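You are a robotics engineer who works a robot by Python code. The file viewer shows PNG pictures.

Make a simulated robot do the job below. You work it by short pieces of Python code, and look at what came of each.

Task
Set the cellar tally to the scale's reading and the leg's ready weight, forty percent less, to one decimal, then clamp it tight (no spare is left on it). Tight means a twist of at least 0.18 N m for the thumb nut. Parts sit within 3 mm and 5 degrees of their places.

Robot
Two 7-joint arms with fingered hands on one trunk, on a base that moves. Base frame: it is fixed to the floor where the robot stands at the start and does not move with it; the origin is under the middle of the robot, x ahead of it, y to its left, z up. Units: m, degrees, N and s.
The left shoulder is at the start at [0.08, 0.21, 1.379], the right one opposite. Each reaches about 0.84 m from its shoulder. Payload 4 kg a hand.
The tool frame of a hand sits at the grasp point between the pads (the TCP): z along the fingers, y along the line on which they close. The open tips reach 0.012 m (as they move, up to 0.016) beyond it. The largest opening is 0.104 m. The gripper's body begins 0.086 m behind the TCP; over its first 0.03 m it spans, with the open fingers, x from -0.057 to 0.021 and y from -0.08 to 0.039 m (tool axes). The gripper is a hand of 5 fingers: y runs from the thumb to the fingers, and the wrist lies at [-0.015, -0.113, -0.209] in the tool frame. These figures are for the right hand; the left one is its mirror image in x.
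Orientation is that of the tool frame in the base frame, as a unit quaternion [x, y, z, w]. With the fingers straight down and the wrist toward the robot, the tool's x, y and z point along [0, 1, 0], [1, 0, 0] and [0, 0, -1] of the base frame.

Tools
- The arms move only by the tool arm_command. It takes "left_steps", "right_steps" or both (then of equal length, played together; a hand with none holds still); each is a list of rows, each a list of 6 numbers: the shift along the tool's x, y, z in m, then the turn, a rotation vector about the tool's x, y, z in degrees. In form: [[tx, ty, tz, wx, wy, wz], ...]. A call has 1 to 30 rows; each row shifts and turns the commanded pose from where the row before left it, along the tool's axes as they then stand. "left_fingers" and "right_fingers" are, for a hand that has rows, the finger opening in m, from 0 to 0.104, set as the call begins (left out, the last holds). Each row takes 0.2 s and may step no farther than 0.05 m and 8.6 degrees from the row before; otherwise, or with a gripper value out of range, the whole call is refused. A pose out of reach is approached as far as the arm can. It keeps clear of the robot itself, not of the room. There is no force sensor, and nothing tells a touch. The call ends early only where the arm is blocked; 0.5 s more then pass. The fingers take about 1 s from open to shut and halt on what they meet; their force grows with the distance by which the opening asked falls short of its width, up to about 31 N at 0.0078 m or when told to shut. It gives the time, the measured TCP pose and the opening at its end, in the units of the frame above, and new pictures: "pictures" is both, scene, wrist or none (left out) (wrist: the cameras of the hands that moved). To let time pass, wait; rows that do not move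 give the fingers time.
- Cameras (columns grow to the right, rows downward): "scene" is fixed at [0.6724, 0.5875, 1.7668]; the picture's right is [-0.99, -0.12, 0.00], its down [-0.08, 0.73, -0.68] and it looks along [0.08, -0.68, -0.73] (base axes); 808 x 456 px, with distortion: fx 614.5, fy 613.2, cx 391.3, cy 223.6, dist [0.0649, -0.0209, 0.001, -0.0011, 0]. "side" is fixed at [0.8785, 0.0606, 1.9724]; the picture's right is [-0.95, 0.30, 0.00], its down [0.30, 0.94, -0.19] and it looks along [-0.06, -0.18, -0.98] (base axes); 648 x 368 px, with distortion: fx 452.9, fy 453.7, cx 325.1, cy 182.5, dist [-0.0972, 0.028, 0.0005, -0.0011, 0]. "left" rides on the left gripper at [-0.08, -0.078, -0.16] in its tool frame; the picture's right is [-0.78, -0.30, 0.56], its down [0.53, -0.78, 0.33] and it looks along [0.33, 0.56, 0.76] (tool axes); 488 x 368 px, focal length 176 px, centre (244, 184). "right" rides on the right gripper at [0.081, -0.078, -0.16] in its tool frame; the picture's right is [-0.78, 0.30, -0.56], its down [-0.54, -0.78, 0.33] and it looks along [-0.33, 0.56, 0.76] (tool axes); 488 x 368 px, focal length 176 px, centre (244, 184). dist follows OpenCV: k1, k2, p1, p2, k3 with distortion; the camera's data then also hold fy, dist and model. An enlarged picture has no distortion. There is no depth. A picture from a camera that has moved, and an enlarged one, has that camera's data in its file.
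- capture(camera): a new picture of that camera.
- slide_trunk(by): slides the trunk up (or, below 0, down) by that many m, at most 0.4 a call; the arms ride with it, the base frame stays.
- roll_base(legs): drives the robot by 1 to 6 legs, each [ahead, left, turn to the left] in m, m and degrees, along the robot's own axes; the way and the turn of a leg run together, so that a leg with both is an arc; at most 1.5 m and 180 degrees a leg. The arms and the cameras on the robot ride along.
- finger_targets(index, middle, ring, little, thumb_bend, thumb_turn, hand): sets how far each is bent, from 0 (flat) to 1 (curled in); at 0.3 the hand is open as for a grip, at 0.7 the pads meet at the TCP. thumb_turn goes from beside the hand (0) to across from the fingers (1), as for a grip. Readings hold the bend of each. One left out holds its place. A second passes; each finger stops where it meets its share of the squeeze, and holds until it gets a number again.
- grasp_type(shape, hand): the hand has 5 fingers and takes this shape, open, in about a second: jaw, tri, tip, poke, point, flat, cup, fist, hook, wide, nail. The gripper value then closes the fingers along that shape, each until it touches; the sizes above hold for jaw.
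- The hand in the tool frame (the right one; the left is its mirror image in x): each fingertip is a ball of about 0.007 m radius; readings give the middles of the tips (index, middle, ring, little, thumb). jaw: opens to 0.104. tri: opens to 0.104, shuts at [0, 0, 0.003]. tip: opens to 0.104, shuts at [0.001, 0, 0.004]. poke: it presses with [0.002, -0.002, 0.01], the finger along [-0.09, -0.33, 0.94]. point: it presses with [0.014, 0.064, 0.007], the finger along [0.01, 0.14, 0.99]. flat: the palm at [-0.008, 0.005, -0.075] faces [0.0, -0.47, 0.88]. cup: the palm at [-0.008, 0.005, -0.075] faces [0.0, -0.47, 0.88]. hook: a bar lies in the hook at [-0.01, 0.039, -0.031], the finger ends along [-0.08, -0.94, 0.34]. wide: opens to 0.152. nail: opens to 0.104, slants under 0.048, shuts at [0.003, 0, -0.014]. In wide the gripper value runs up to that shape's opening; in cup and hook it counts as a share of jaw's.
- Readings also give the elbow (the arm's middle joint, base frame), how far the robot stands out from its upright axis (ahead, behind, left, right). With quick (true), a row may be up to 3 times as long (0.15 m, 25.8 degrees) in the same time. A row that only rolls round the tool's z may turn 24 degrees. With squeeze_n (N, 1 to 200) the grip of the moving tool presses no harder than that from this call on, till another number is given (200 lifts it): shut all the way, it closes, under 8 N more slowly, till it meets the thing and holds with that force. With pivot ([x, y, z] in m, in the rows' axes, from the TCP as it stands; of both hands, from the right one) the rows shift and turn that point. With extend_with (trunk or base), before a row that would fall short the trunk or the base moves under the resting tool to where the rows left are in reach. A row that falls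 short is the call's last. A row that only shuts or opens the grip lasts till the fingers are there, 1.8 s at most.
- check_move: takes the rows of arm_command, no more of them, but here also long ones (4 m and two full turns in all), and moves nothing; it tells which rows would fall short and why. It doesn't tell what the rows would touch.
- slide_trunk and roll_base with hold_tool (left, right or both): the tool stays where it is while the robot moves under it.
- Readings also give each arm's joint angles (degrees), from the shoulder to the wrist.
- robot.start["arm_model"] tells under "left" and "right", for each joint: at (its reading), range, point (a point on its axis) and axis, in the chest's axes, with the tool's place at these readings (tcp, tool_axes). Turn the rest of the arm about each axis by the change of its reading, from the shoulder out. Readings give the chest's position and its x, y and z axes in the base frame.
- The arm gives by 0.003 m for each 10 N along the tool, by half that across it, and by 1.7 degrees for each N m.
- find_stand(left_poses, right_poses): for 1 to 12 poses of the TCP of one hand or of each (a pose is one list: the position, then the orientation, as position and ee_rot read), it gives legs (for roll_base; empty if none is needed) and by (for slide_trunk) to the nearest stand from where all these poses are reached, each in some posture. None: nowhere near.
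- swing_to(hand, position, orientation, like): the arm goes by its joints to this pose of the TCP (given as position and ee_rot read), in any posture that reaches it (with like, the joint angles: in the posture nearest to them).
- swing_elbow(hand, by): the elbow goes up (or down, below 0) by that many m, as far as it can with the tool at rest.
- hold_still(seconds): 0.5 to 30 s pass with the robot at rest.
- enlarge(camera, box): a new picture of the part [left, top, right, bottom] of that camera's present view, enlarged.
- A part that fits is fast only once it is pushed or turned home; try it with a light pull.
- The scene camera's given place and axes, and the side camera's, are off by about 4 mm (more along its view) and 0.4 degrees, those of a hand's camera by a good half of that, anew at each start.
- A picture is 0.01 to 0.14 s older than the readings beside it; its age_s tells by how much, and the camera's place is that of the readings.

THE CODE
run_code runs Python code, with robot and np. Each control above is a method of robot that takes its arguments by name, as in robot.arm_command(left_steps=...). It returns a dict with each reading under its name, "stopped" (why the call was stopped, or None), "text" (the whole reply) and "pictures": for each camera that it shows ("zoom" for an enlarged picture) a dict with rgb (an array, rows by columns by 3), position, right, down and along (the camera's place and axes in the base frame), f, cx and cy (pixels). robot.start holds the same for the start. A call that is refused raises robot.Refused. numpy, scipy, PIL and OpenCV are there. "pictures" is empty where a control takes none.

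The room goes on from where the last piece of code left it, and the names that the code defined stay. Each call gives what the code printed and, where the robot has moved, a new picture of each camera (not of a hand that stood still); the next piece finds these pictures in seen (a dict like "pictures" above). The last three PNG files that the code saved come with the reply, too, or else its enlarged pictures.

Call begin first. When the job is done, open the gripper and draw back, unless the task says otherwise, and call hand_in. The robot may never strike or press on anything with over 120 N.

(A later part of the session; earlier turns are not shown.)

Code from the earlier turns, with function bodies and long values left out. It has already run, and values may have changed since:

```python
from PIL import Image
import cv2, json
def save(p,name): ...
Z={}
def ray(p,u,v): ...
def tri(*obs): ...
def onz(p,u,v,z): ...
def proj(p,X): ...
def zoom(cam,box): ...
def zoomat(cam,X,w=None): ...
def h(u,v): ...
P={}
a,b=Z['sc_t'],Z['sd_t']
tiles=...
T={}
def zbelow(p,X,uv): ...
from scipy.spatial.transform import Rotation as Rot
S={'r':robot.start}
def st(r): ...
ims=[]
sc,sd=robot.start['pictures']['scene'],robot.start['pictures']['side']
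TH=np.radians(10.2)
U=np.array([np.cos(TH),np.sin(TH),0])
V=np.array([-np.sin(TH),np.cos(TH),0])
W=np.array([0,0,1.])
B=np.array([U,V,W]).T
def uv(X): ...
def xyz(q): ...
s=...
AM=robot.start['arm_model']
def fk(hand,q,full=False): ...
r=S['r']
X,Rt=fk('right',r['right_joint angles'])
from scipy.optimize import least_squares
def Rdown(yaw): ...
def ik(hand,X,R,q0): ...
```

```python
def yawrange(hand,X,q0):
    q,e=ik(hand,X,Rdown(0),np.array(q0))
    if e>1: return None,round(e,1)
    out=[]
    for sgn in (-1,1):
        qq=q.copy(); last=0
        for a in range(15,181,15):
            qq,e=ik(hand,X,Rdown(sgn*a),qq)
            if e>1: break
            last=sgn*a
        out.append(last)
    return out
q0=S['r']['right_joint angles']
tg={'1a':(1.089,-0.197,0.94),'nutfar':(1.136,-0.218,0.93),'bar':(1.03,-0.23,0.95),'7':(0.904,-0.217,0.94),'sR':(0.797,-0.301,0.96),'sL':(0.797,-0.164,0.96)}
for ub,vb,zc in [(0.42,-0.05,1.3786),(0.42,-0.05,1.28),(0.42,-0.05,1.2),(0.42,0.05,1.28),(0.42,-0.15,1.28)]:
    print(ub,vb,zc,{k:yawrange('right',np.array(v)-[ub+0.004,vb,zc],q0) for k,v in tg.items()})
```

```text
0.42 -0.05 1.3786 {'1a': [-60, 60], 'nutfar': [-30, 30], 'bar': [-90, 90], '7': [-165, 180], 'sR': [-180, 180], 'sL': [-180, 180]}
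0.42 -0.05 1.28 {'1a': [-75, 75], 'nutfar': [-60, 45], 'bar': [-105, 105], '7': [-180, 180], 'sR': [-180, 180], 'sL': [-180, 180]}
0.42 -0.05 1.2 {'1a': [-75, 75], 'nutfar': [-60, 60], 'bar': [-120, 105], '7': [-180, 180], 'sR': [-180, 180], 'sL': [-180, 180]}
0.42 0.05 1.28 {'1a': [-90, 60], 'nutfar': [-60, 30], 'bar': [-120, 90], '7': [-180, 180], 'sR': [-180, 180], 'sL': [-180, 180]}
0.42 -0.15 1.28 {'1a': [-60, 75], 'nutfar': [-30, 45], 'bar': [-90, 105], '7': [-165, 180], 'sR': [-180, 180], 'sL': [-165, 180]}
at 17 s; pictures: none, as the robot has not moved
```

```python
def meas(hand,r=None):
    r=r or S['r']; return np.array(r[hand+'_position'],float), Rot.from_quat(r[hand+'_ee_rot']).as_matrix()
CMD={}
def sync(hand): CMD[hand]=meas(hand)
def rows_between(X0,R0,X1,R1,step,astep):
    rv=Rot.from_matrix(R0.T@R1).as_rotvec()
    n=int(max(1,np.ceil(np.linalg.norm(X1-X0)/step-1e-9),np.ceil(np.degrees(np.linalg.norm(rv))/astep-1e-9)))
    out=[];R=R0
    for i in range(n):
        out.append([float(x) for x in np.r_[R.T@((X1-X0)/n),np.degrees(rv/n)]]); R=R@Rot.from_rotvec(rv/n).as_matrix()
    return out
def path(hand,wps,step=0.03,astep=7,fingers=None,squeeze=None,pad=0,check=False):
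    X,R=CMD[hand]; rows=[]
    for X1,R1 in wps:
        X1=np.array(X1,float); rows+=rows_between(X,R,X1,R1,step,astep); X,R=X1,R1
    rows+=[[0.]*6]*pad
    if check: 
        return robot.check_move(**{hand+'_steps':rows[:30]})['text']
    while rows:
        kw={hand+'_steps':rows[:30]}; rows=rows[30:]
        if fingers is not None: kw[hand+'_fingers']=float(fingers); fingers=None
        if squeeze is not None: kw['squeeze_n']=squeeze
        r=st(robot.arm_command(**kw))
        if r['stopped']:
            print(r['text']); sync(hand); raise RuntimeError('stopped')
    CMD[hand]=(X,R)
    return r
def Ryaw(a): return Rdown(a+10.2)
def rep(hand='right'):
    X,R=meas(hand); Xc,Rc=CMD[hand]; r=S['r']
    print(hand,'uv',uv(X),'yaw',round(np.degrees(np.arctan2(R[1,1],R[0,1]))-10.2,2),'err mm',(uv(X-Xc)*1000).round(1),'rot err',np.degrees(B.T@Rot.from_matrix(R@Rc.T).as_rotvec()).round(2),'gap',r[hand+'_finger_gap'],'q',r[hand+'_joint angles'],'chest',r['chest position'])
st(robot.grasp_type(shape='tip',hand='right'))
sync('right'); sync('left')
path('right',[([0.43,-0.17,1.17],Rdown(0))],fingers=0.04); rep()
print(path('left',[([0.36,0.36,1.16],Rdown(30)),([0.24,0.52,1.16],Rdown(62))],check=True))
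path('left',[([0.36,0.36,1.16],Rdown(30)),([0.24,0.52,1.16],Rdown(62))]); rep('left')
print(S['r']['text'])
```

```text
right uv [ 0.3929 -0.2415  1.1706] yaw -10.36 err mm [-0.2  2.   0.6] rot err [-0.06 -0.32 -0.16] gap 0.0378 q [24.3, 32.1, -35.1, 126.5, 11.3, -115.5, 21.0] chest [0.0032, 0.0002, 1.3776]
every row is in reach
left fingertips at the last pose, as now bent (base frame): [[0.271, 0.569, 1.158], [0.256, 0.578, 1.157], [0.241, 0.587, 1.161], [0.227, 0.591, 1.18], [0.21, 0.469, 1.158]]
left uv [0.3265 0.4681 1.1609] yaw 51.67 err mm [-1.8 -1.2  0.9] rot err [ 0.3   0.12 -0.13] gap 0.1038 q [24.0, 35.1, 49.9, 126.8, -18.4, -111.2, -28.0] chest [0.002, -0.0001, 1.38]
time: 23.2
left_position: [0.2384, 0.5185, 1.1609]
left_ee_rot: [0.243, 0.97, 0.002, -0.002]
left_finger_gap: 0.1038
left_shape: jaw
left_bend: [0.3, 0.3, 0.3, 0.3, 0.3, 0.97]
left_fingertips: [[-0.0057, 0.0576, 0.0032], [0.0115, 0.0588, 0.0038], [0.0292, 0.0596, -0.0003], [0.043, 0.0569, -0.0186], [-0.0003, -0.0591, 0.0019]]
left_joint angles: [24.0, 35.1, 49.9, 126.8, -18.4, -111.2, -28.0]
left_elbow: [0.2337, 0.2625, 1.13]
right_position: [0.431, -0.1668, 1.1691]
right_ee_rot: [0.707, 0.707, 0.002, 0.002]
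right_finger_gap: 0.0414
right_shape: tip
right_bend: [0.55, 0.93, 0.95, 0.96, 0.54, 1.0]
right_fingertips: [[0.0, 0.0256, 0.0032], [-0.0086, -0.0048, -0.0481], [-0.0246, -0.0064, -0.0547], [-0.0363, -0.0081, -0.0616], [-0.0007, -0.029, 0.0029]]
right_joint angles: [24.4, 31.8, -35.1, 126.4, 11.2, -115.1, 20.7]
right_elbow: [0.206, -0.2825, 1.1159]
left joints allow a turn about the tool's z of: [10.0, -210.0]
trunk travel left (down, up): [-0.754, 0.086]
robot x, y, heading: [-0.0016, -0.0016, -0.2]
stands out: [0.481, 0.27, 0.599, 0.339]
chest position: [0.002, -0.0001, 1.38]
chest axes: [[1.0, 0.0, -0.0019], [0.0, 1.0, -0.0006], [0.0019, 0.0006, 1.0]]
at 23 s; pictures: scene, right, left, side
```

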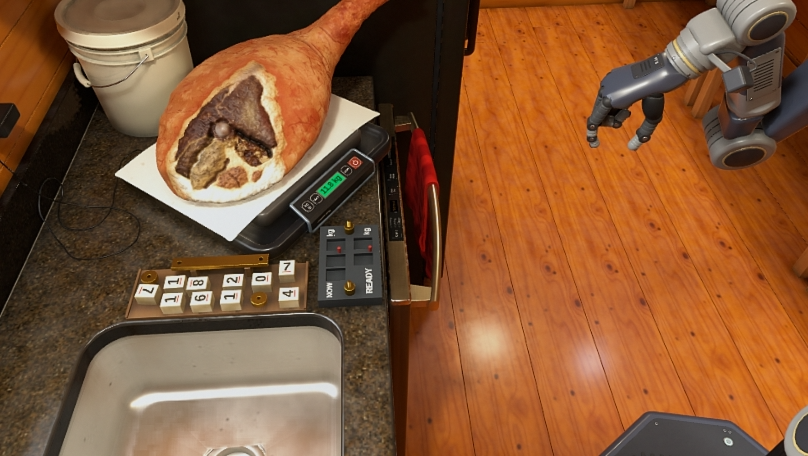

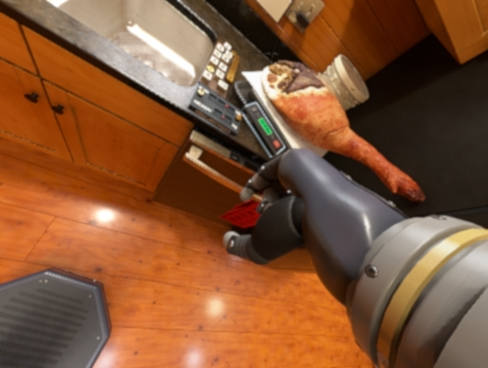

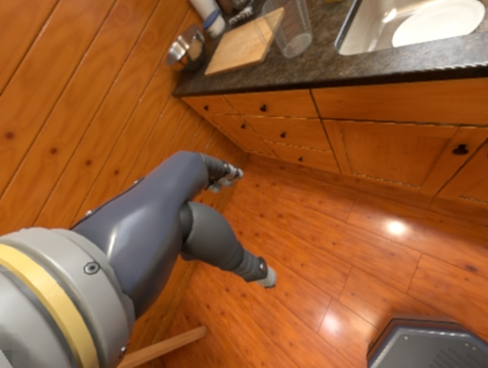

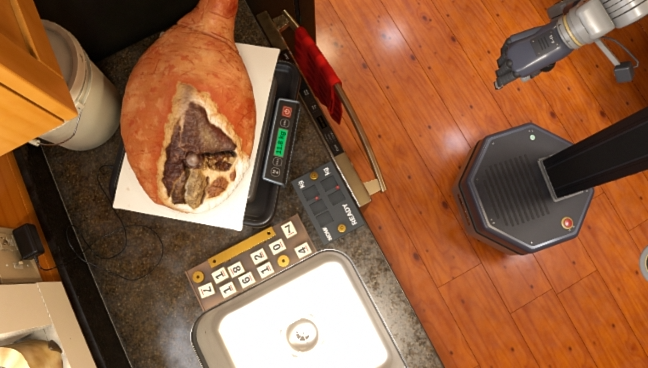

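```python
r=st(robot.roll_base(legs=[[0,0,10.4],[0.42,-0.03,0]])); print(r['robot x, y, heading'], uv([*r['robot x, y, heading'][:2],0]))
r=st(robot.slide_trunk(by=-0.07)); sync('right'); sync('left'); rep(); rep('left'); print(r['text'])
```

```text
[0.4167, 0.0476, 10.5] [ 0.4185 -0.0269  0.    ]
right uv [ 0.8542 -0.191   1.1012] yaw 0.35 err mm [0. 0. 0.] rot err [0. 0. 0.] gap 0.0414 q [24.1, 32.0, -34.9, 126.2, 11.2, -115.2, 20.7] chest [0.4222, 0.0486, 1.3095]
left uv [0.6554 0.4929 1.0926] yaw 62.44 err mm [0. 0. 0.] rot err [0. 0. 0.] gap 0.1038 q [24.4, 35.4, 49.7, 126.8, -18.3, -111.5, -28.1] chest [0.4222, 0.0486, 1.3095]
time: 28.8
left_position: [0.5578, 0.6012, 1.0926]
left_ee_rot: [0.151, 0.989, 0.001, 0.0]
left_finger_gap: 0.1038
left_shape: jaw
left_bend: [0.3, 0.3, 0.3, 0.3, 0.3, 0.97]
left_fingertips: [[-0.0057, 0.0576, 0.0032], [0.0115, 0.0588, 0.0038], [0.0292, 0.0596, -0.0003], [0.043, 0.0569, -0.0186], [-0.0003, -0.0591, 0.0019]]
left_joint angles: [24.4, 35.4, 49.7, 126.8, -18.3, -111.5, -28.1]
left_elbow: [0.6023, 0.3487, 1.0569]
right_position: [0.8745, -0.0367, 1.1012]
right_ee_rot: [0.639, 0.769, 0.002, 0.001]
right_finger_gap: 0.0414
right_shape: tip
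right_bend: [0.55, 0.93, 0.95, 0.96, 0.54, 1.0]
right_fingertips: [[0.0, 0.0256, 0.0032], [-0.0086, -0.0048, -0.0481], [-0.0246, -0.0064, -0.0547], [-0.0363, -0.0081, -0.0616], [-0.0007, -0.029, 0.0029]]
right_joint angles: [24.1, 32.0, -34.9, 126.2, 11.2, -115.2, 20.7]
right_elbow: [0.6756, -0.1885, 1.0468]
trunk travel left (down, up): [-0.684, 0.156]
robot x, y, heading: [0.4168, 0.0476, 10.5]
stands out: [0.482, 0.27, 0.6, 0.339]
chest position: [0.4222, 0.0486, 1.3095]
chest axes: [[0.9828, 0.1849, -0.0021], [-0.1849, 0.9828, -0.0006], [0.002, 0.001, 1.0]]
at 29 s; pictures: scene, right, left, side
```

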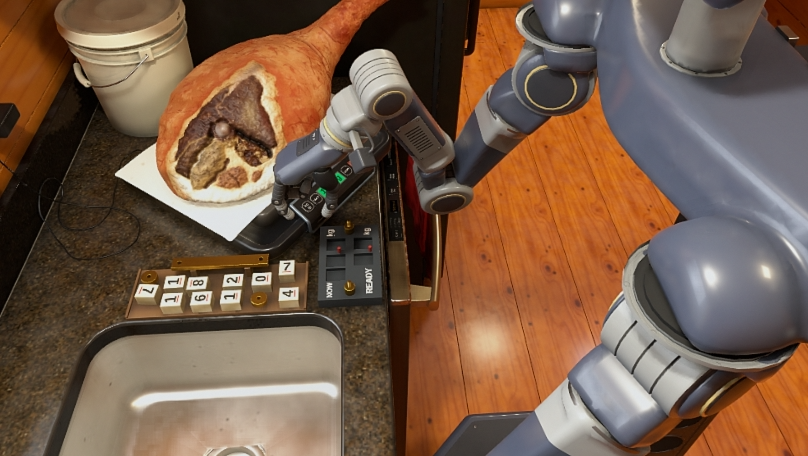

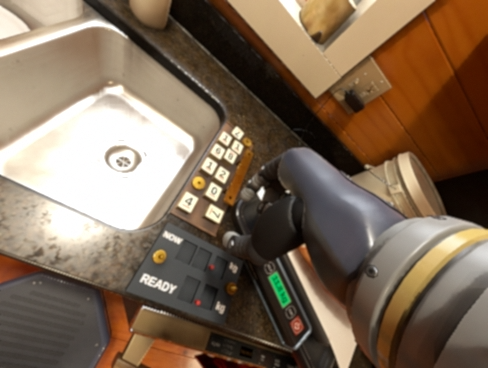

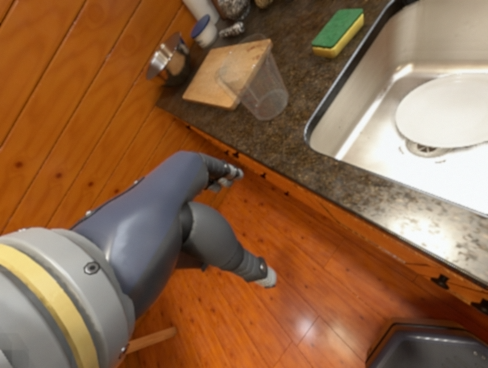

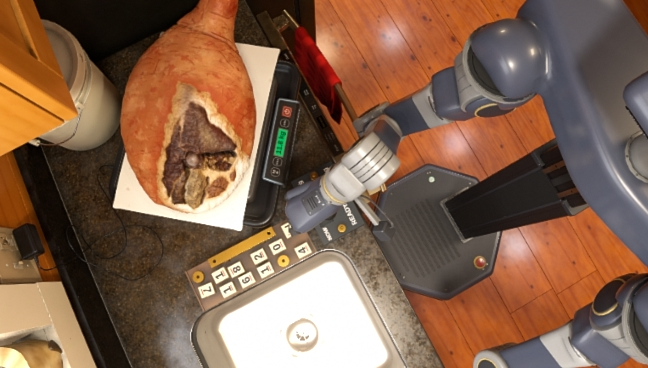

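```python
def go(q,yaw=0,**k): return path('right',[(xyz(q),Ryaw(yaw))],**k)
def camzoom(cam,X,w,hand='right'):
    p=robot.capture(camera=cam)['pictures'][cam] if cam in('left','right') else robot.start['pictures'][cam]
    u,v=proj(p,X); H,Wd=p['rgb'].shape[:2]; hh=w*H/Wd
    u=np.clip(u,w/2,Wd-w/2); v=np.clip(v,hh/2,H-hh/2)
    return zoom(cam,[u-w/2,v-hh/2,u+w/2,v+hh/2])
def show(p,name,s=2,pts=(),lines=()):
    im=cv2.resize(p['rgb'],None,fx=s,fy=s,interpolation=cv2.INTER_CUBIC)
    f=lambda X: tuple(int(round(((c+0.5)*s-0.5)*16)) for c in proj(p,X))
    for X in pts: cv2.circle(im,f(X),3*16,(0,255,0),1,cv2.LINE_AA,4)
    for L in lines:
        for i in range(len(L)-1): cv2.line(im,f(L[i]),f(L[i+1]),(0,255,255),1,cv2.LINE_AA,4)
    Image.fromarray(im).save(name)
def tips(hand='right'):
    X,R=meas(hand); t=np.array(S['r'][hand+'_fingertips']); return [X+R@t[0],X+R@t[4]]
go([0.82,-0.21,1.0]); rep()
pw=camzoom('right',xyz([0.81,-0.22,0.945]),160); print(pw['rgb'].shape,pw['f'])
ps=camzoom('scene',xyz([0.81,-0.22,0.96]),160)
pts=[P[k] for k in P if k[0] in 'NRcsd']+tips()
show(pw,'w.png',3,pts); show(ps,'s.png',2,pts)
```

```text
right uv [ 0.8196 -0.2124  0.9981] yaw -0.22 err mm [-0.4 -2.4 -1.9] rot err [ 0.    0.   -0.22] gap 0.0414 q [36.0, -1.2, -37.9, 128.5, -1.9, -90.5, 1.5] chest [0.4216, 0.0489, 1.3087]
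(368, 488, 3) 537.6
at 30 s; pictures: scene, right, side, w.png, s.png
```

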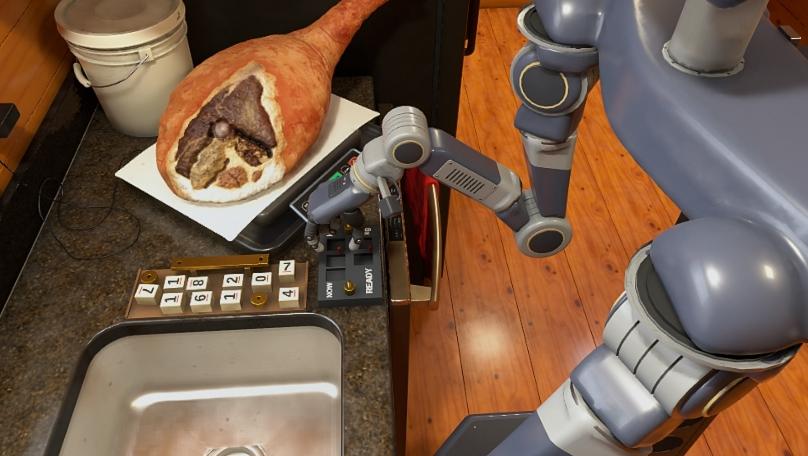

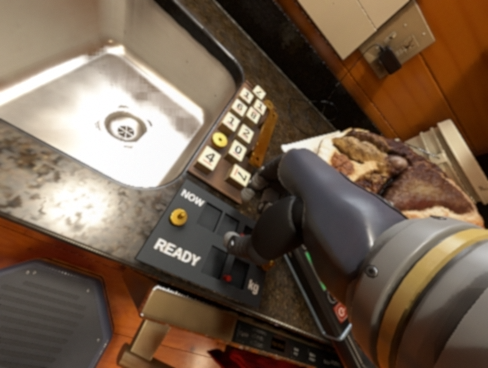

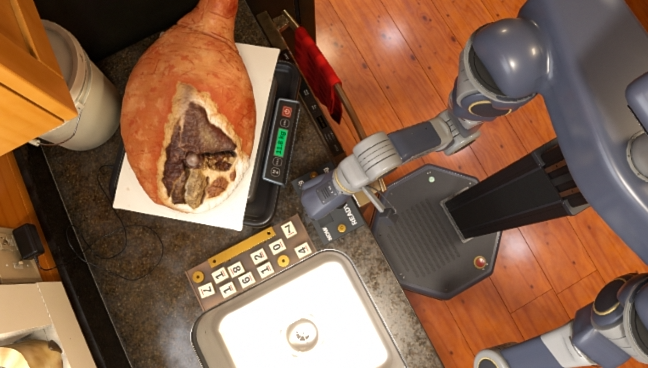

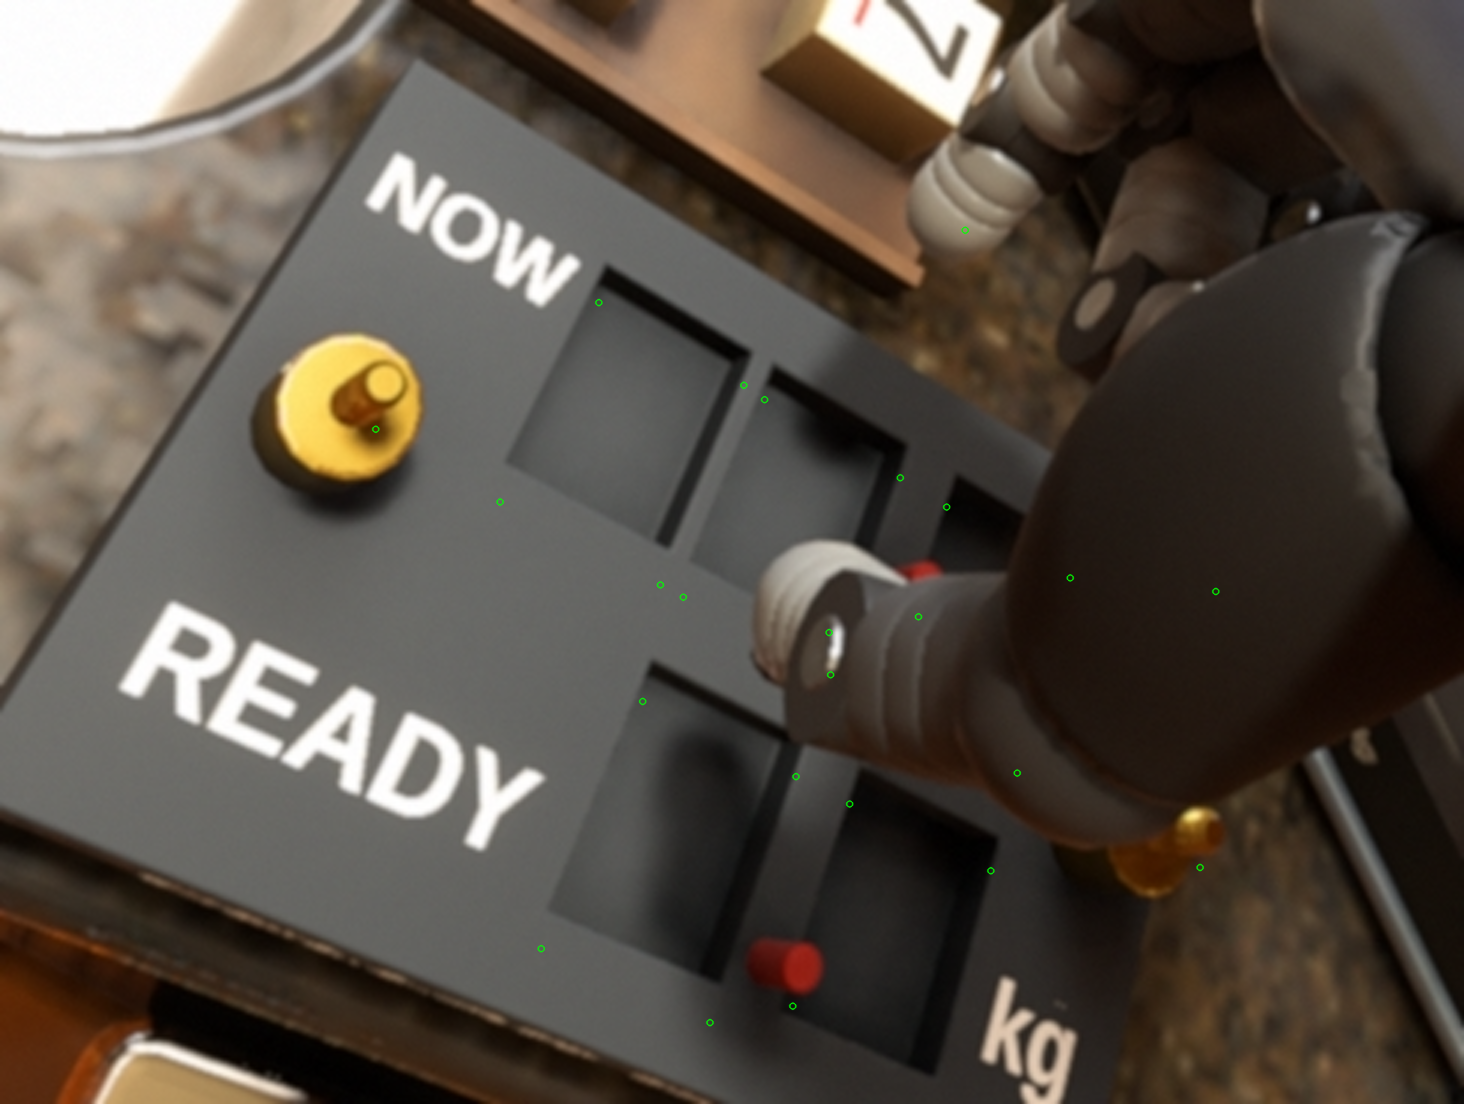

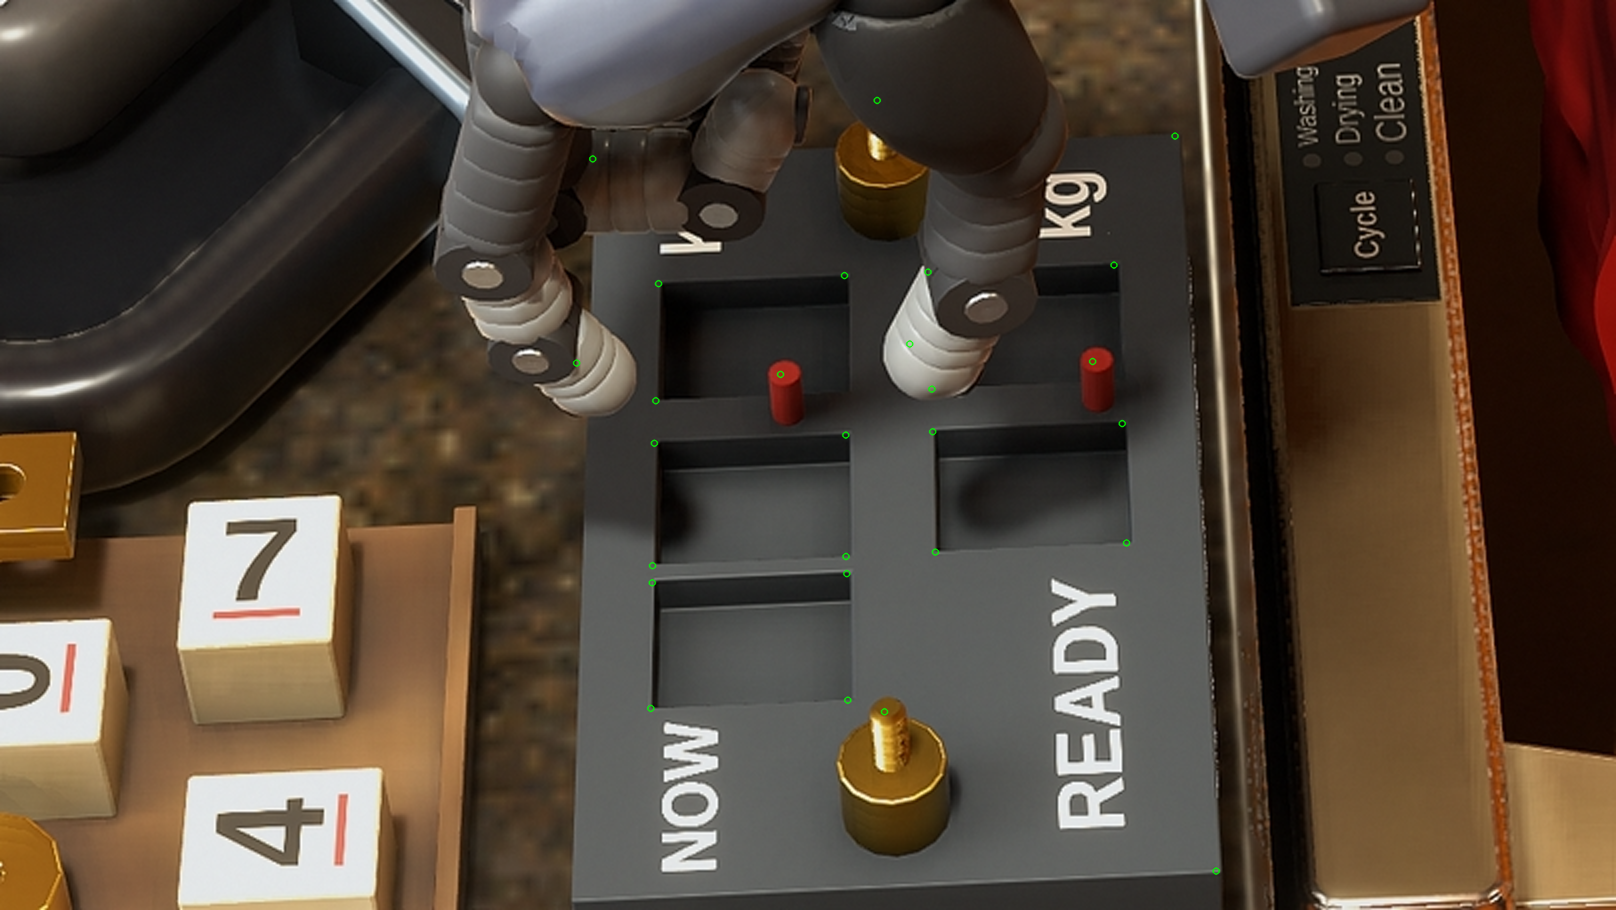

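```python
bp={'c_backR':((430,110),(188,195)),'c_frontR':((978,88),(544,13)),'c_frontL':((1016,778),(843,569)),
'N3_bR':((492,227),(285,279)),'N3_fR':((668,219),(397,222)),'N3_bL':((489,337),(331,369)),
'N2_bR':((487,377),(349,403)),'N2_fR':((668,369),(463,346)),'N2_bL':((485,492),(397,495)),'N2_fL':((668,483),(510,437)),
'N1_bR':((485,508),(405,510)),'N1_fR':((669,499),(518,451)),'N1_bL':((483,626),(453,601)),'N1_fL':((669,618),(566,542)),
'R2_bR':((745,216),(448,195)),'R2_fR':((921,209),(559,138)),'R2_bL':((748,326),(496,284)),
'R1_bR':((749,366),(514,318)),'R1_fR':((928,358),(626,261)),'R1_bL':((751,479),(562,408)),'R1_fL':((932,470),(673,351))}
other={'dotN':((607,312),(416,340)),'dotR':((899,300),(602,243)),'studR_top':((697,55),(390,129)),'studL_top':((703,629),(640,603)),'postR':((702,105),(391,141)),'postL':((708,676),(639,608))}
othert={'nutfar':((202,418),(248,480)),'nutnear':((1133,608),(880,357)),'holefar':((455,302),(371,363)),'holenear':((1149,273),(774,153))}
def adj(p,c):
    q=dict(p); Rc=Rot.from_rotvec(np.radians(c[3:6])).as_matrix()
    M=np.array([p['right'],p['down'],p['along']]).T; u_,_,vt=np.linalg.svd(M); M=Rc@u_@vt
    q['position']=np.array(p['position'])+np.array(c[:3])/1000; q['right'],q['down'],q['along']=M.T; return q
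def triv(o1,o2):
    (a,d),(b,e)=ray(*o1),ray(*o2); n=np.cross(d,e); n/=np.linalg.norm(n); gap=(b-a)@n
    return tri(o1,o2)[0],gap
def allpts(c):
    sb,db,s_t,d_t=adj(Z['sc_b'],c[:6]),adj(Z['sd_b'],c[6:]),adj(Z['sc_t'],c[:6]),adj(Z['sd_t'],c[6:])
    o={}
    for k,(s,d) in {**bp,**other}.items(): o[k]=triv((sb,*h(*s)),(db,*h(*d)))
    for k,(s,d) in othert.items(): o[k]=triv((s_t,*h(*s)),(d_t,*h(*d)))
    for k,(s,d) in tiles.items():
        for i in range(4): o[(k,i)]=triv((s_t,*h(*s[i])),(d_t,*h(*d[i])))
    return o
def f(c):
    o=allpts(c); zb=np.array([o[k][0][2] for k in bp]); zt=np.array([o[(k,i)][0][2] for k in tiles if k!='bar' for i in range(4)])
    return np.r_[[v[1]/0.0003 for v in o.values()],(zb-zb.mean())/0.0005,(zt-zt.mean())/0.0005,c[:3]/3,c[3:6]/0.3,c[6:9]/3,c[9:]/0.3]
s=least_squares(f,np.zeros(12),diff_step=None,x_scale=1,max_nfev=20); CC=s.x; print(CC,np.std(s.fun))
o=allpts(CC); Q={k:uv(v[0]) for k,v in o.items()}
for k in {**bp,**other,**othert}: print(k,Q[k],round(o[k][1]*1000,2))
TT={}
for k in tiles:
    C=np.array([Q[(k,i)] for i in range(4)]); e1=(C[0]-C[1]+C[3]-C[2])/2; e2=(C[3]-C[0]+C[2]-C[1])/2; TT[k]=C
    print(k,C.mean(0),'len',np.linalg.norm(e1).round(4),np.linalg.norm(e2).round(4),'yaw',np.degrees(np.arctan2(e1[1],e1[0])).round(1),(np.degrees(np.arctan2(e2[1],e2[0]))-90).round(1))
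```

```text
[-0.4502 -2.6585  0.2067 -0.1858 -0.112   0.0983  0.4503  2.6596 -0.2093  0.6301  0.3486 -0.2352] 1.030077404406597
c_backR [ 0.8473 -0.2934  0.9655] -0.29
c_frontR [ 0.7446 -0.2932  0.9649] 0.12
c_frontL [ 0.7456 -0.1322  0.9657] 0.38
N3_bR [ 0.8354 -0.2626  0.9662] -0.08
N3_fR [ 0.8033 -0.2623  0.9664] 0.42
N3_bL [ 0.8357 -0.2369  0.9651] -0.13
N2_bR [ 0.8358 -0.227   0.9656] -0.33
N2_fR [ 0.8035 -0.2264  0.9661] 0.1
N2_bL [ 0.8359 -0.2009  0.965 ] -0.31
N2_fL [ 0.8038 -0.2005  0.9654] 0.14
N1_bR [ 0.8358 -0.1965  0.9659] -0.17
N1_fR [ 0.8036 -0.1964  0.966 ] 0.23
N1_bL [ 0.8359 -0.1708  0.9652] -0.28
N1_fL [ 0.8038 -0.1706  0.9651] 0.01
R2_bR [ 0.7888 -0.2625  0.9662] -0.14
R2_fR [ 0.7566 -0.2624  0.9659] 0.35
R2_bL [ 0.7887 -0.2366  0.9651] -0.26
R1_bR [ 0.7888 -0.2268  0.9655] -0.15
R1_fR [ 0.7567 -0.2264  0.9658] 0.17
R1_bL [ 0.7889 -0.2009  0.965 ] -0.26
R1_fL [ 0.757  -0.2006  0.9654] 0.24
dotN [ 0.8138 -0.2319  0.9761] 0.2
dotR [ 0.7612 -0.2319  0.9758] -0.25
studR_top [ 0.796  -0.2796  0.9918] -0.25
studL_top [ 0.7968 -0.1471  0.9918] -0.01
postR [ 0.796  -0.2793  0.9786] 0.11
postL [ 0.7966 -0.1468  0.9792] -0.03
nutfar [ 1.125  -0.2006  0.9647] 0.46
nutnear [ 0.9427 -0.1447  0.9642] 0.35
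holefar [ 1.0748 -0.2124  0.9815] 0.27
holenear [ 0.9426 -0.2121  0.9808] -0.14
7far [ 1.1192 -0.1653  0.9711] len 0.0312 0.0257 yaw -6.7 -4.6
1a [ 1.0788 -0.1803  0.9714] len 0.031 0.0256 yaw 0.2 1.5
1b [ 1.0769 -0.1451  0.9712] len 0.0307 0.0254 yaw 0.0 0.2
8 [ 1.0421 -0.1751  0.9715] len 0.0309 0.0253 yaw -0.8 0.2
6 [ 1.0311 -0.1449  0.971 ] len 0.0309 0.0258 yaw 0.1 0.6
2 [ 0.9852 -0.1777  0.9709] len 0.031 0.0251 yaw -0.3 -0.2
1c [ 0.9854 -0.1445  0.9713] len 0.0309 0.0254 yaw 0.3 1.0
0 [ 0.9395 -0.1774  0.9711] len 0.0311 0.0251 yaw 0.3 1.0
7near [ 0.9003 -0.1987  0.9713] len 0.025 0.0317 yaw -0.1 0.2
4 [ 0.8941 -0.1441  0.9712] len 0.0309 0.025 yaw -0.6 0.2
bar [ 1.0085 -0.2118  0.981 ] len 0.1552 0.0206 yaw -0.2 0.9
at 30 s; pictures: none, as the robot has not moved
```

```python
CAL=[]
def grab(X,w=170):
    p=camzoom('right',xyz(X),w); p['tool']=meas('right'); p['cmd']=CMD['right']; return p
def sgrab(X,w=160):
    p=camzoom('scene',xyz(X),w); p['tool']=meas('right'); p['cmd']=CMD['right']; p['tips']=tips(); return p
pw['tool']=meas('right'); pw['cmd']=CMD['right']; CAL.append(pw)
SC=[]
for q,yaw,look in [((0.87,-0.27,1.03),0,(0.81,-0.22,0.933)),((0.90,-0.24,1.02),0,(0.90,-0.19,0.94)),((1.03,-0.21,1.03),0,(1.0,-0.17,0.94)),((1.08,-0.18,1.01),0,(1.05,-0.17,0.94)),
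                   ((0.93,-0.16,1.03),-60,(0.93,-0.17,0.94)),((0.80,-0.20,1.03),-60,(0.81,-0.19,0.933)),((0.82,-0.21,1.04),50,(0.80,-0.19,0.933))]:
    go(q,yaw,pad=1); rep(); CAL.append(grab(look,200)); SC.append(sgrab(q,135))
Image.fromarray(np.vstack([np.hstack([c['rgb'] for c in CAL[:4]]),np.hstack([c['rgb'] for c in CAL[4:8]])])).save('cal.png')
```

```text
right uv [ 0.8684 -0.2724  1.0287] yaw -0.06 err mm [-1.6 -2.4 -1.3] rot err [ 0.07 -0.09 -0.06] gap 0.0414 q [39.9, 16.4, -31.1, 120.3, 12.5, -96.6, -0.8] chest [0.4227, 0.0487, 1.3095]
right uv [ 0.8976 -0.2422  1.018 ] yaw -0.22 err mm [-2.4 -2.2 -2. ] rot err [ 0.07 -0.09 -0.22] gap 0.0414 q [33.8, 19.4, -33.6, 114.5, 9.3, -93.1, 6.1] chest [0.4225, 0.0486, 1.3095]
right uv [ 1.0282 -0.2097  1.0282] yaw -0.06 err mm [-1.8  0.3 -1.8] rot err [ 0.15 -0.18 -0.06] gap 0.0414 q [20.8, 42.0, -33.0, 85.0, 13.9, -83.9, 16.0] chest [0.4222, 0.0484, 1.3089]
right uv [ 1.0782 -0.181   1.0084] yaw -0.06 err mm [-1.8 -1.  -1.6] rot err [ 0.    0.   -0.06] gap 0.0414 q [13.8, 47.9, -32.6, 69.7, 13.5, -75.5, 18.8] chest [0.4227, 0.0487, 1.3089]
right uv [ 0.9305 -0.1606  1.0275] yaw -60.07 err mm [ 0.5 -0.6 -2.5] rot err [ 0.02 -0.11 -0.07] gap 0.0414 q [-20.5, 34.9, -5.9, 89.5, -37.8, -115.5, 66.6] chest [0.4232, 0.049, 1.3097]
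right uv [ 0.7997 -0.2014  1.0273] yaw -59.96 err mm [-0.3 -1.4 -2.7] rot err [-0.09 -0.13  0.04] gap 0.0416 q [-63.1, 18.0, 38.7, 119.6, -55.6, -115.5, 52.1] chest [0.4227, 0.0495, 1.3093]
right uv [ 0.819  -0.2099  1.0382] yaw 50.25 err mm [-1.   0.1 -1.8] rot err [-0.06  0.15  0.25] gap 0.0416 q [8.7, 17.3, 8.5, 119.1, 34.8, -115.4, -45.8] chest [0.4222, 0.0496, 1.3096]
at 44 s; pictures: scene, right, side, cal.png
```

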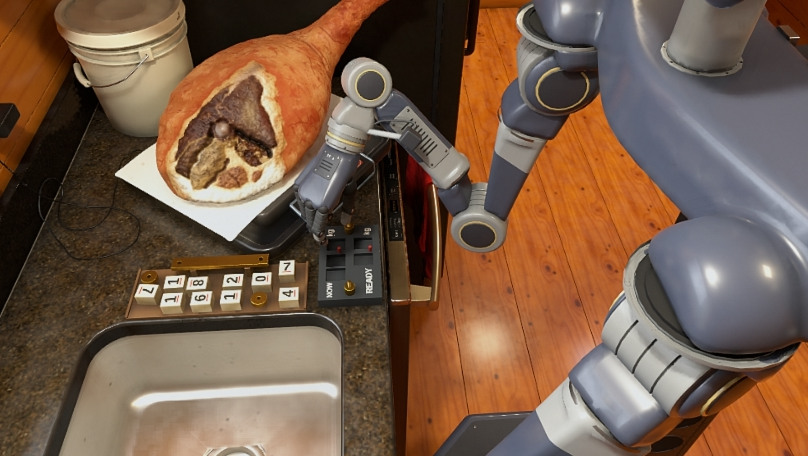

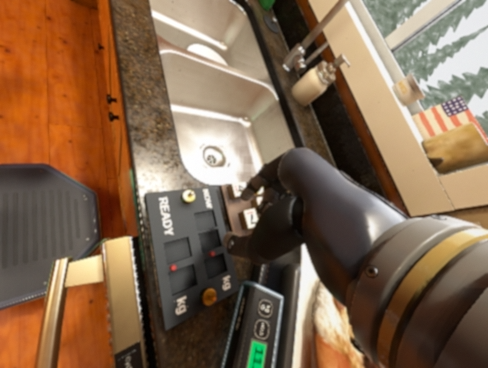

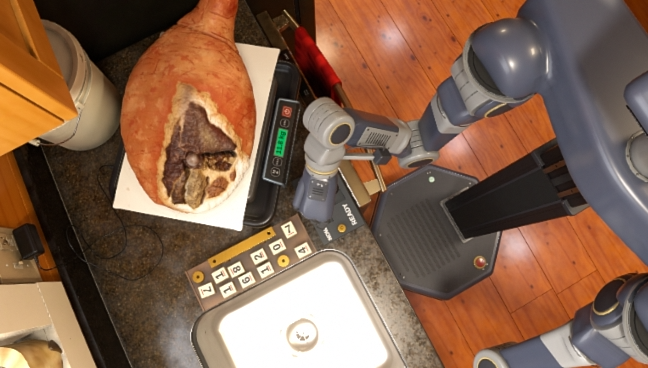

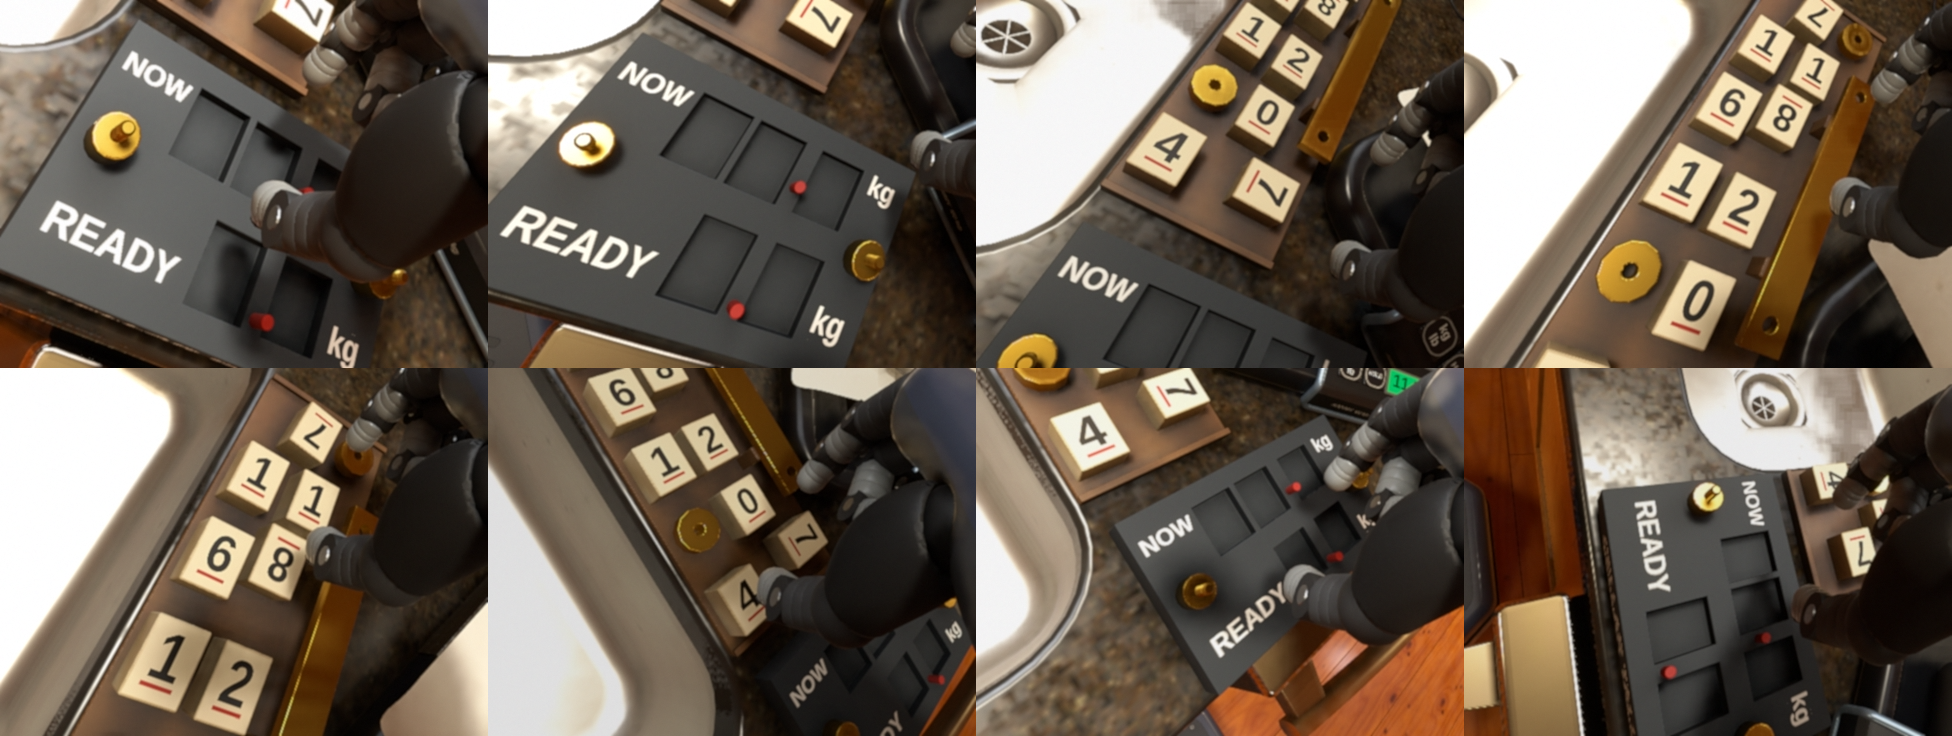

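```python
def projN(p,X):
    q=np.asarray(X)-np.array(p['position']); d=q@p['along']
    return np.stack([p['cx']+p['f']*(q@p['right'])/d,p['cy']+p['f']*(q@p['down'])/d],-1)
def ortho(p,c,hu,hv,res=0.00025,yaw=0,gray=True):
    # picture with rows = -u (up is +u), cols = -v ; c in uv coords
    nu,nv=int(round(hu/res)),int(round(hv/res))
    a=np.radians(yaw); e1=np.array([np.cos(a),np.sin(a),0]); e2=np.array([-np.sin(a),np.cos(a),0])
    I,J=np.mgrid[-nu:nu+1,-nv:nv+1]
    X=(np.array(c)-I[...,None]*res*e1-J[...,None]*res*e2)@B.T
    m=projN(p,X).astype(np.float32)
    im=cv2.remap(p['rgb'],m[...,0],m[...,1],cv2.INTER_CUBIC,borderMode=cv2.BORDER_CONSTANT)
    return im[...,1].astype(np.float32) if gray else im
def match(tpl,p,c,hu,hv,search,res=0.00025,yaw=0):
    im=ortho(p,c,hu+search,hv+search,res,yaw); M=cv2.matchTemplate(im,tpl,cv2.TM_CCOEFF_NORMED)
    i,j=np.unravel_index(np.argmax(M),M.shape); sc_=M[i,j]
    if not(0<i<M.shape[0]-1 and 0<j<M.shape[1]-1): return None,0
    di=0.5*(M[i-1,j]-M[i+1,j])/(M[i-1,j]-2*M[i,j]+M[i+1,j]); dj=0.5*(M[i,j-1]-M[i,j+1])/(M[i,j-1]-2*M[i,j]+M[i,j+1])
    a=np.radians(yaw); e1=np.array([np.cos(a),np.sin(a),0]); e2=np.array([-np.sin(a),np.cos(a),0])
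    return np.array(c)-(i+di-(M.shape[0]-1)/2)*res*e1-(j+dj-(M.shape[1]-1)/2)*res*e2, float(sc_)
F={}
for k,(px,hu,hv) in {'NO':((516,745),.007,.008),'W':((517,672),.007,.008),'RE':((893,698),.008,.012),'DY':((889,555),.008,.012),'kg1':((527,170),.009,.009),'kg2':((873,155),.009,.009)}.items():
    c=uv(onz(Z['sc_b'],*h(*px),0.933)); F[k]=dict(c=c,hu=hu,hv=hv,ref='sc_b')
for k in tiles:
    if k=='bar': continue
    s_=np.mean([onz(Z['sc_t'],*h(*px),T[k][:,2].mean()) for px in tiles[k][0]],0)
    hu,hv=(.0115,.014) if k=='7near' else (.014,.0115)
    F[k]=dict(c=uv(s_),hu=hu,hv=hv,ref='sc_t')
for k,f_ in F.items(): f_['tpl']=cv2.GaussianBlur(ortho(Z[f_['ref']],f_['c'],f_['hu'],f_['hv']),(0,0),1.2)
OBS=[]
views={'sd_b':Z['sd_b'],'sd_t':Z['sd_t'],**{i:c for i,c in enumerate(CAL)}}
for vn,p in views.items():
    out=[]
    for k,f_ in F.items():
        px=proj(p,xyz(f_['c']))
        if not(15<px[0]<p['rgb'].shape[1]-15 and 15<px[1]<p['rgb'].shape[0]-15): continue
        c,s_=match(f_['tpl'],p,f_['c'],f_['hu'],f_['hv'],0.012)
        if s_>0.8: OBS.append((vn,k,proj(p,xyz(c)))); out.append(f"{k}:{((c-f_['c'])[:2]*1000).round(1)}{s_:.2f}")
    print(vn,' '.join(out))
```

```text
sd_b NO:[0.6 0.7]0.98 W:[0.6 0.7]0.98 RE:[0.7 0.3]0.99 DY:[0.9 0.3]0.99 kg1:[1.5 0.3]0.98 kg2:[ 1.6 -0. ]0.98 7near:[1.  0.5]0.99
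sd_t NO:[0.6 0.7]0.98 W:[0.6 0.6]0.98 7far:[0.7 0.7]0.98 1a:[0.9 0.5]0.99 1b:[0.5 0.6]0.99 8:[0.8 0.3]0.99 6:[0.5 0.8]0.99 2:[0.7 0.8]0.99 1c:[0.5 0.5]0.99 0:[0.8 0.6]0.99 7near:[1.  0.4]0.99 4:[0.5 0.5]0.99
0 NO:[6.3 2.6]0.95 W:[6.3 2.2]0.96 RE:[5.2 2.4]0.98 DY:[5.3 1.7]0.98
1 NO:[5.9 5.5]0.98 W:[5.9 5.2]0.97 RE:[5.2 5.3]0.98 DY:[5.2 4.9]0.98 kg1:[5.9 3.6]0.95 kg2:[5.3 3.5]0.97
2 NO:[5.3 4.4]0.98 W:[5.2 4.1]0.98 2:[7.1 2.9]0.96 1c:[6.9 3. ]0.97 0:[6.5 3. ]0.98 7near:[6.1 2.8]0.98 4:[6.1 3.7]0.99
3 1a:[4.8 1.2]0.97 1b:[4.8 1.6]0.97 8:[4.6 1.3]0.98 6:[4.5 1.9]0.98 2:[4.  1.8]0.99 1c:[4.  1.9]0.99 0:[3.4 1.8]0.93
4 7far:[4.4 1.3]0.96 1a:[4.  1.3]0.95 1b:[3.8 1.7]0.98 8:[3.6 1.2]0.86 6:[3.3 1.9]0.98 2:[2.7 1.6]0.91 1c:[2.8 1.8]0.88
5 NO:[ 2.6 -1.7]0.94 W:[ 2.7 -2. ]0.94 kg2:[ 2.5 -3.5]0.86 6:[ 5.1 -2.3]0.97 2:[ 4.7 -2.6]0.97 1c:[ 4.7 -2.3]0.98 0:[ 4.2 -2.5]0.94 7near:[ 4.  -2.7]0.96
6 NO:[4.5 0.4]0.95 W:[4.5 0.1]0.95 RE:[3.8 0.4]0.95 DY:[3.9 0. ]0.93 kg1:[ 4.7 -1.4]0.89 7near:[ 5.3 -0.8]0.97 4:[ 5.1 -0.1]0.98
7 NO:[5.5 6.2]0.94 W:[5.5 5.8]0.95 RE:[4.7 6. ]0.96 DY:[4.7 5.4]0.96 kg1:[5.6 3.7]0.95
at 44 s; pictures: none, as the robot has not moved
```

```python
def adjw(p,m,n=np.zeros(6)):
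    X,R=p['tool']; c=np.r_[R@m[:3]+n[:3],R@m[3:]+n[3:]]; return adj(p,c)
obs=list(OBS)
for k,f_ in F.items(): obs.append((f_['ref'],k,proj(Z[f_['ref']],xyz(f_['c']))))
X0={k:xyz(f_['c']) for k,f_ in F.items()}
for k,(s_,d) in {**bp,**other}.items():
    obs+= [('sc_b',k,np.array(h(*s_))),('sd_b',k,np.array(h(*d)))]; X0[k]=P[k]
for k,(s_,d) in othert.items():
    obs+= [('sc_t',k,np.array(h(*s_))),('sd_t',k,np.array(h(*d)))]; X0[k]=P[k]
keys=list(X0); nW=len(CAL)
boardk=[keys.index(k) for k in keys if k in bp or k in ['NO','W','RE','DY','kg1','kg2']]; tilek=[keys.index(k) for k in keys if k in tiles]
byv={}
for vn,k,px in obs: byv.setdefault(vn,[]).append((keys.index(k),px))
byv={vn:(np.array([i for i,_ in L]),np.array([p_ for _,p_ in L])) for vn,L in byv.items()}
def unpack(x):
    cams={'sc_b':adj(Z['sc_b'],x[:6]),'sc_t':adj(Z['sc_t'],x[:6]),'sd_b':adj(Z['sd_b'],x[6:12]),'sd_t':adj(Z['sd_t'],x[6:12])}
    for i in range(nW): cams[i]=adjw(CAL[i],x[12:18],x[18+6*i:24+6*i])
    return cams,np.array([X0[k] for k in keys])+x[18+6*nW:].reshape(-1,3)/1000
def f(x):
    cams,Xs=unpack(x); res=[]
    for vn,(ii,px) in byv.items():
        sg=np.array([0.3 if keys[i] in F else 0.6 for i in ii])[:,None]
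        res.append(((projN(cams[vn],Xs[ii])-px)/sg).ravel())
    sig=np.r_[3,3,3,.3,.3,.3,3,3,3,.3,.3,.3,2,2,2,.25,.25,.25,np.tile([.8,.8,.8,.12,.12,.12],nW)]
    res+=[x[:18+6*nW]/sig,(Xs[boardk,2]-Xs[boardk,2].mean())/0.0002,(Xs[tilek,2]-Xs[tilek,2].mean())/0.0002]
    return np.concatenate(res)
s=least_squares(f,np.zeros(18+6*nW+3*len(keys)),loss='soft_l1',max_nfev=30); x=s.x
print('scene',x[:6],'side',x[6:12],'wrist',x[12:18]); print(x[18:18+6*nW].reshape(-1,6).round(2))
cams,Xs=unpack(x)
for vn,(ii,px) in byv.items(): print(vn,np.std(projN(cams[vn],Xs[ii])-px).round(2),end='; ')
print()
cov=np.linalg.inv(s.jac.T@s.jac); print('sd pt',np.sqrt(np.diag(cov))[18+6*nW:18+6*nW+3], np.sqrt(np.diag(cov))[:18])
Q={k:uv(Xs[i]) for i,k in enumerate(keys)}
for k in keys: print(k,Q[k])
CS,CD,CW=x[:6].copy(),x[6:12].copy(),x[12:18].copy()
```

```text
scene [ 0.2669 -0.0848 -3.5992 -0.2192 -0.1405  0.1142] side [ 1.7454  0.1563 -0.0721  0.0621  0.0132 -0.2696] wrist [-0.878  -2.0491 -1.2479  0.0016 -0.1561 -0.0362]
[[ 0.32  0.41 -0.26  0.04 -0.03 -0.03]
 [-0.29 -0.67  0.51 -0.08  0.02  0.04]
 [-0.3  -0.38  0.1  -0.05  0.02  0.06]
 [ 0.01  0.29 -0.12  0.03 -0.02 -0.01]
 [ 0.43 -0.05 -0.23 -0.   -0.02 -0.03]
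 [-0.44  0.56  0.18  0.04  0.03 -0.05]
 [ 0.25 -0.23  0.49 -0.04 -0.01  0.04]
 [-0.12  0.02 -0.41  0.01  0.03 -0.  ]]
sd_b 0.32; sd_t 0.13; 0 0.04; 1 0.04; 2 0.03; 3 0.04; 4 0.04; 5 0.04; 6 0.05; 7 0.05; sc_b 0.23; sc_t 0.08; 
sd pt [0.6671 0.6577 2.4231] [1.7808 1.8172 2.2028 0.0832 0.0758 0.1243 2.5065 2.4923 2.1517 0.1414 0.1402 0.1278 0.762  0.7583 2.0743 0.1115 0.1211 0.1304]
NO [ 0.8336 -0.1594  0.9398]
W [ 0.8335 -0.1755  0.9397]
RE [ 0.7673 -0.1657  0.9397]
DY [ 0.7669 -0.1978  0.9397]
kg1 [ 0.8327 -0.2958  0.9397]
kg2 [ 0.7666 -0.2956  0.9397]
7far [ 1.1307 -0.1807  0.9457]
1a [ 1.0893 -0.1963  0.9457]
1b [ 1.0873 -0.1599  0.9458]
8 [ 1.0519 -0.1911  0.9457]
6 [ 1.0401 -0.1596  0.9457]
2 [ 0.993  -0.1932  0.9457]
1c [ 0.9933 -0.1594  0.9457]
0 [ 0.9461 -0.1931  0.9457]
7near [ 0.906  -0.2151  0.9457]
4 [ 0.8994 -0.1589  0.9457]
c_backR [ 0.8513 -0.3128  0.9397]
c_frontR [ 0.7457 -0.3122  0.9396]
c_frontL [ 0.7467 -0.147   0.9397]
N3_bR [ 0.8391 -0.2814  0.9397]
N3_fR [ 0.806  -0.2813  0.9397]
N3_bL [ 0.8394 -0.2544  0.9396]
N2_bR [ 0.8395 -0.2445  0.9397]
N2_fR [ 0.8062 -0.2441  0.9397]
N2_bL [ 0.8396 -0.2173  0.9396]
N2_fL [ 0.8065 -0.2171  0.9397]
N1_bR [ 0.8396 -0.2132  0.9397]
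N1_fR [ 0.8064 -0.2132  0.9397]
N1_bL [ 0.8396 -0.1864  0.9396]
N1_fL [ 0.8066 -0.1862  0.9396]
R2_bR [ 0.7912 -0.2812  0.9397]
R2_fR [ 0.758  -0.281   0.9397]
R2_bL [ 0.7912 -0.2541  0.9396]
R1_bR [ 0.7912 -0.2441  0.9397]
R1_fR [ 0.7581 -0.2439  0.9397]
R1_bL [ 0.7913 -0.2173  0.9396]
R1_fL [ 0.7585 -0.2171  0.9397]
dotN [ 0.8168 -0.2494  0.9506]
dotR [ 0.7629 -0.2493  0.9503]
studR_top [ 0.7986 -0.2982  0.9669]
studL_top [ 0.7994 -0.162   0.9668]
postR [ 0.7985 -0.2981  0.9532]
postL [ 0.7993 -0.1619  0.9537]
nutfar [ 1.137  -0.2177  0.9382]
nutnear [ 0.9494 -0.16    0.9379]
holefar [ 1.0852 -0.2296  0.9558]
holenear [ 0.9493 -0.2291  0.9553]
at 44 s; pictures: none, as the robot has not moved
```

```python
def fix(p):
    if np.linalg.norm(np.array(p['position'])-sc['position'])<0.01: return adj(p,CS)
    if np.linalg.norm(np.array(p['position'])-sd['position'])<0.01: return adj(p,CD)
    return adjw(p,CW)
def draw(p,s=2,pts=(),lines=(),balls=(),crop=None):
    im=cv2.resize(p['rgb'],None,fx=s,fy=s,interpolation=cv2.INTER_CUBIC)
    f=lambda X: tuple(int(round(((c+0.5)*s-0.5)*16)) for c in proj(p,X))
    for X in pts: cv2.circle(im,f(X),2*16,(0,255,0),1,cv2.LINE_AA,4)
    for X,r_ in balls:
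        d=(np.array(X)-p['position'])@p['along']; cv2.circle(im,f(X),int(r_*p['f']/d*s*16),(0,255,0),1,cv2.LINE_AA,4)
    for L in lines:
        for i in range(len(L)-1): cv2.line(im,f(L[i]),f(L[i+1]),(0,255,255),1,cv2.LINE_AA,4)
    if crop is not None:
        X,w_,h_=crop; u,v=(np.array(f(X))/16).astype(int); im=cv2.copyMakeBorder(im,h_,h_,w_,w_,cv2.BORDER_CONSTANT); im=im[v+h_-h_//2:v+h_+h_//2,u+w_-w_//2:u+w_+w_//2]
    return im
ims=[]
for i in range(4):
    p=SC[i]; X,R=p['tool']; n=x[24+6*i:27+6*i]/1000
    ims.append(draw(fix(p),2,balls=[(p['tips'][0]+n,0.007),(p['tips'][1]+n,0.008)],pts=[t+n for t in p['tips']],crop=(X+[0,0,0.01],700,400)))
Image.fromarray(np.vstack([np.hstack(ims[:2]),np.hstack(ims[2:])])).save('tips.png')
p=grab(uv(meas('right')[0]),82); t=tips(); Image.fromarray(draw(fix(p),2,balls=[(t[0],0.007),(t[1],0.008)],pts=t)).save('tipw.png')
```

```text
at 44 s; pictures: tips.png, tipw.png
```

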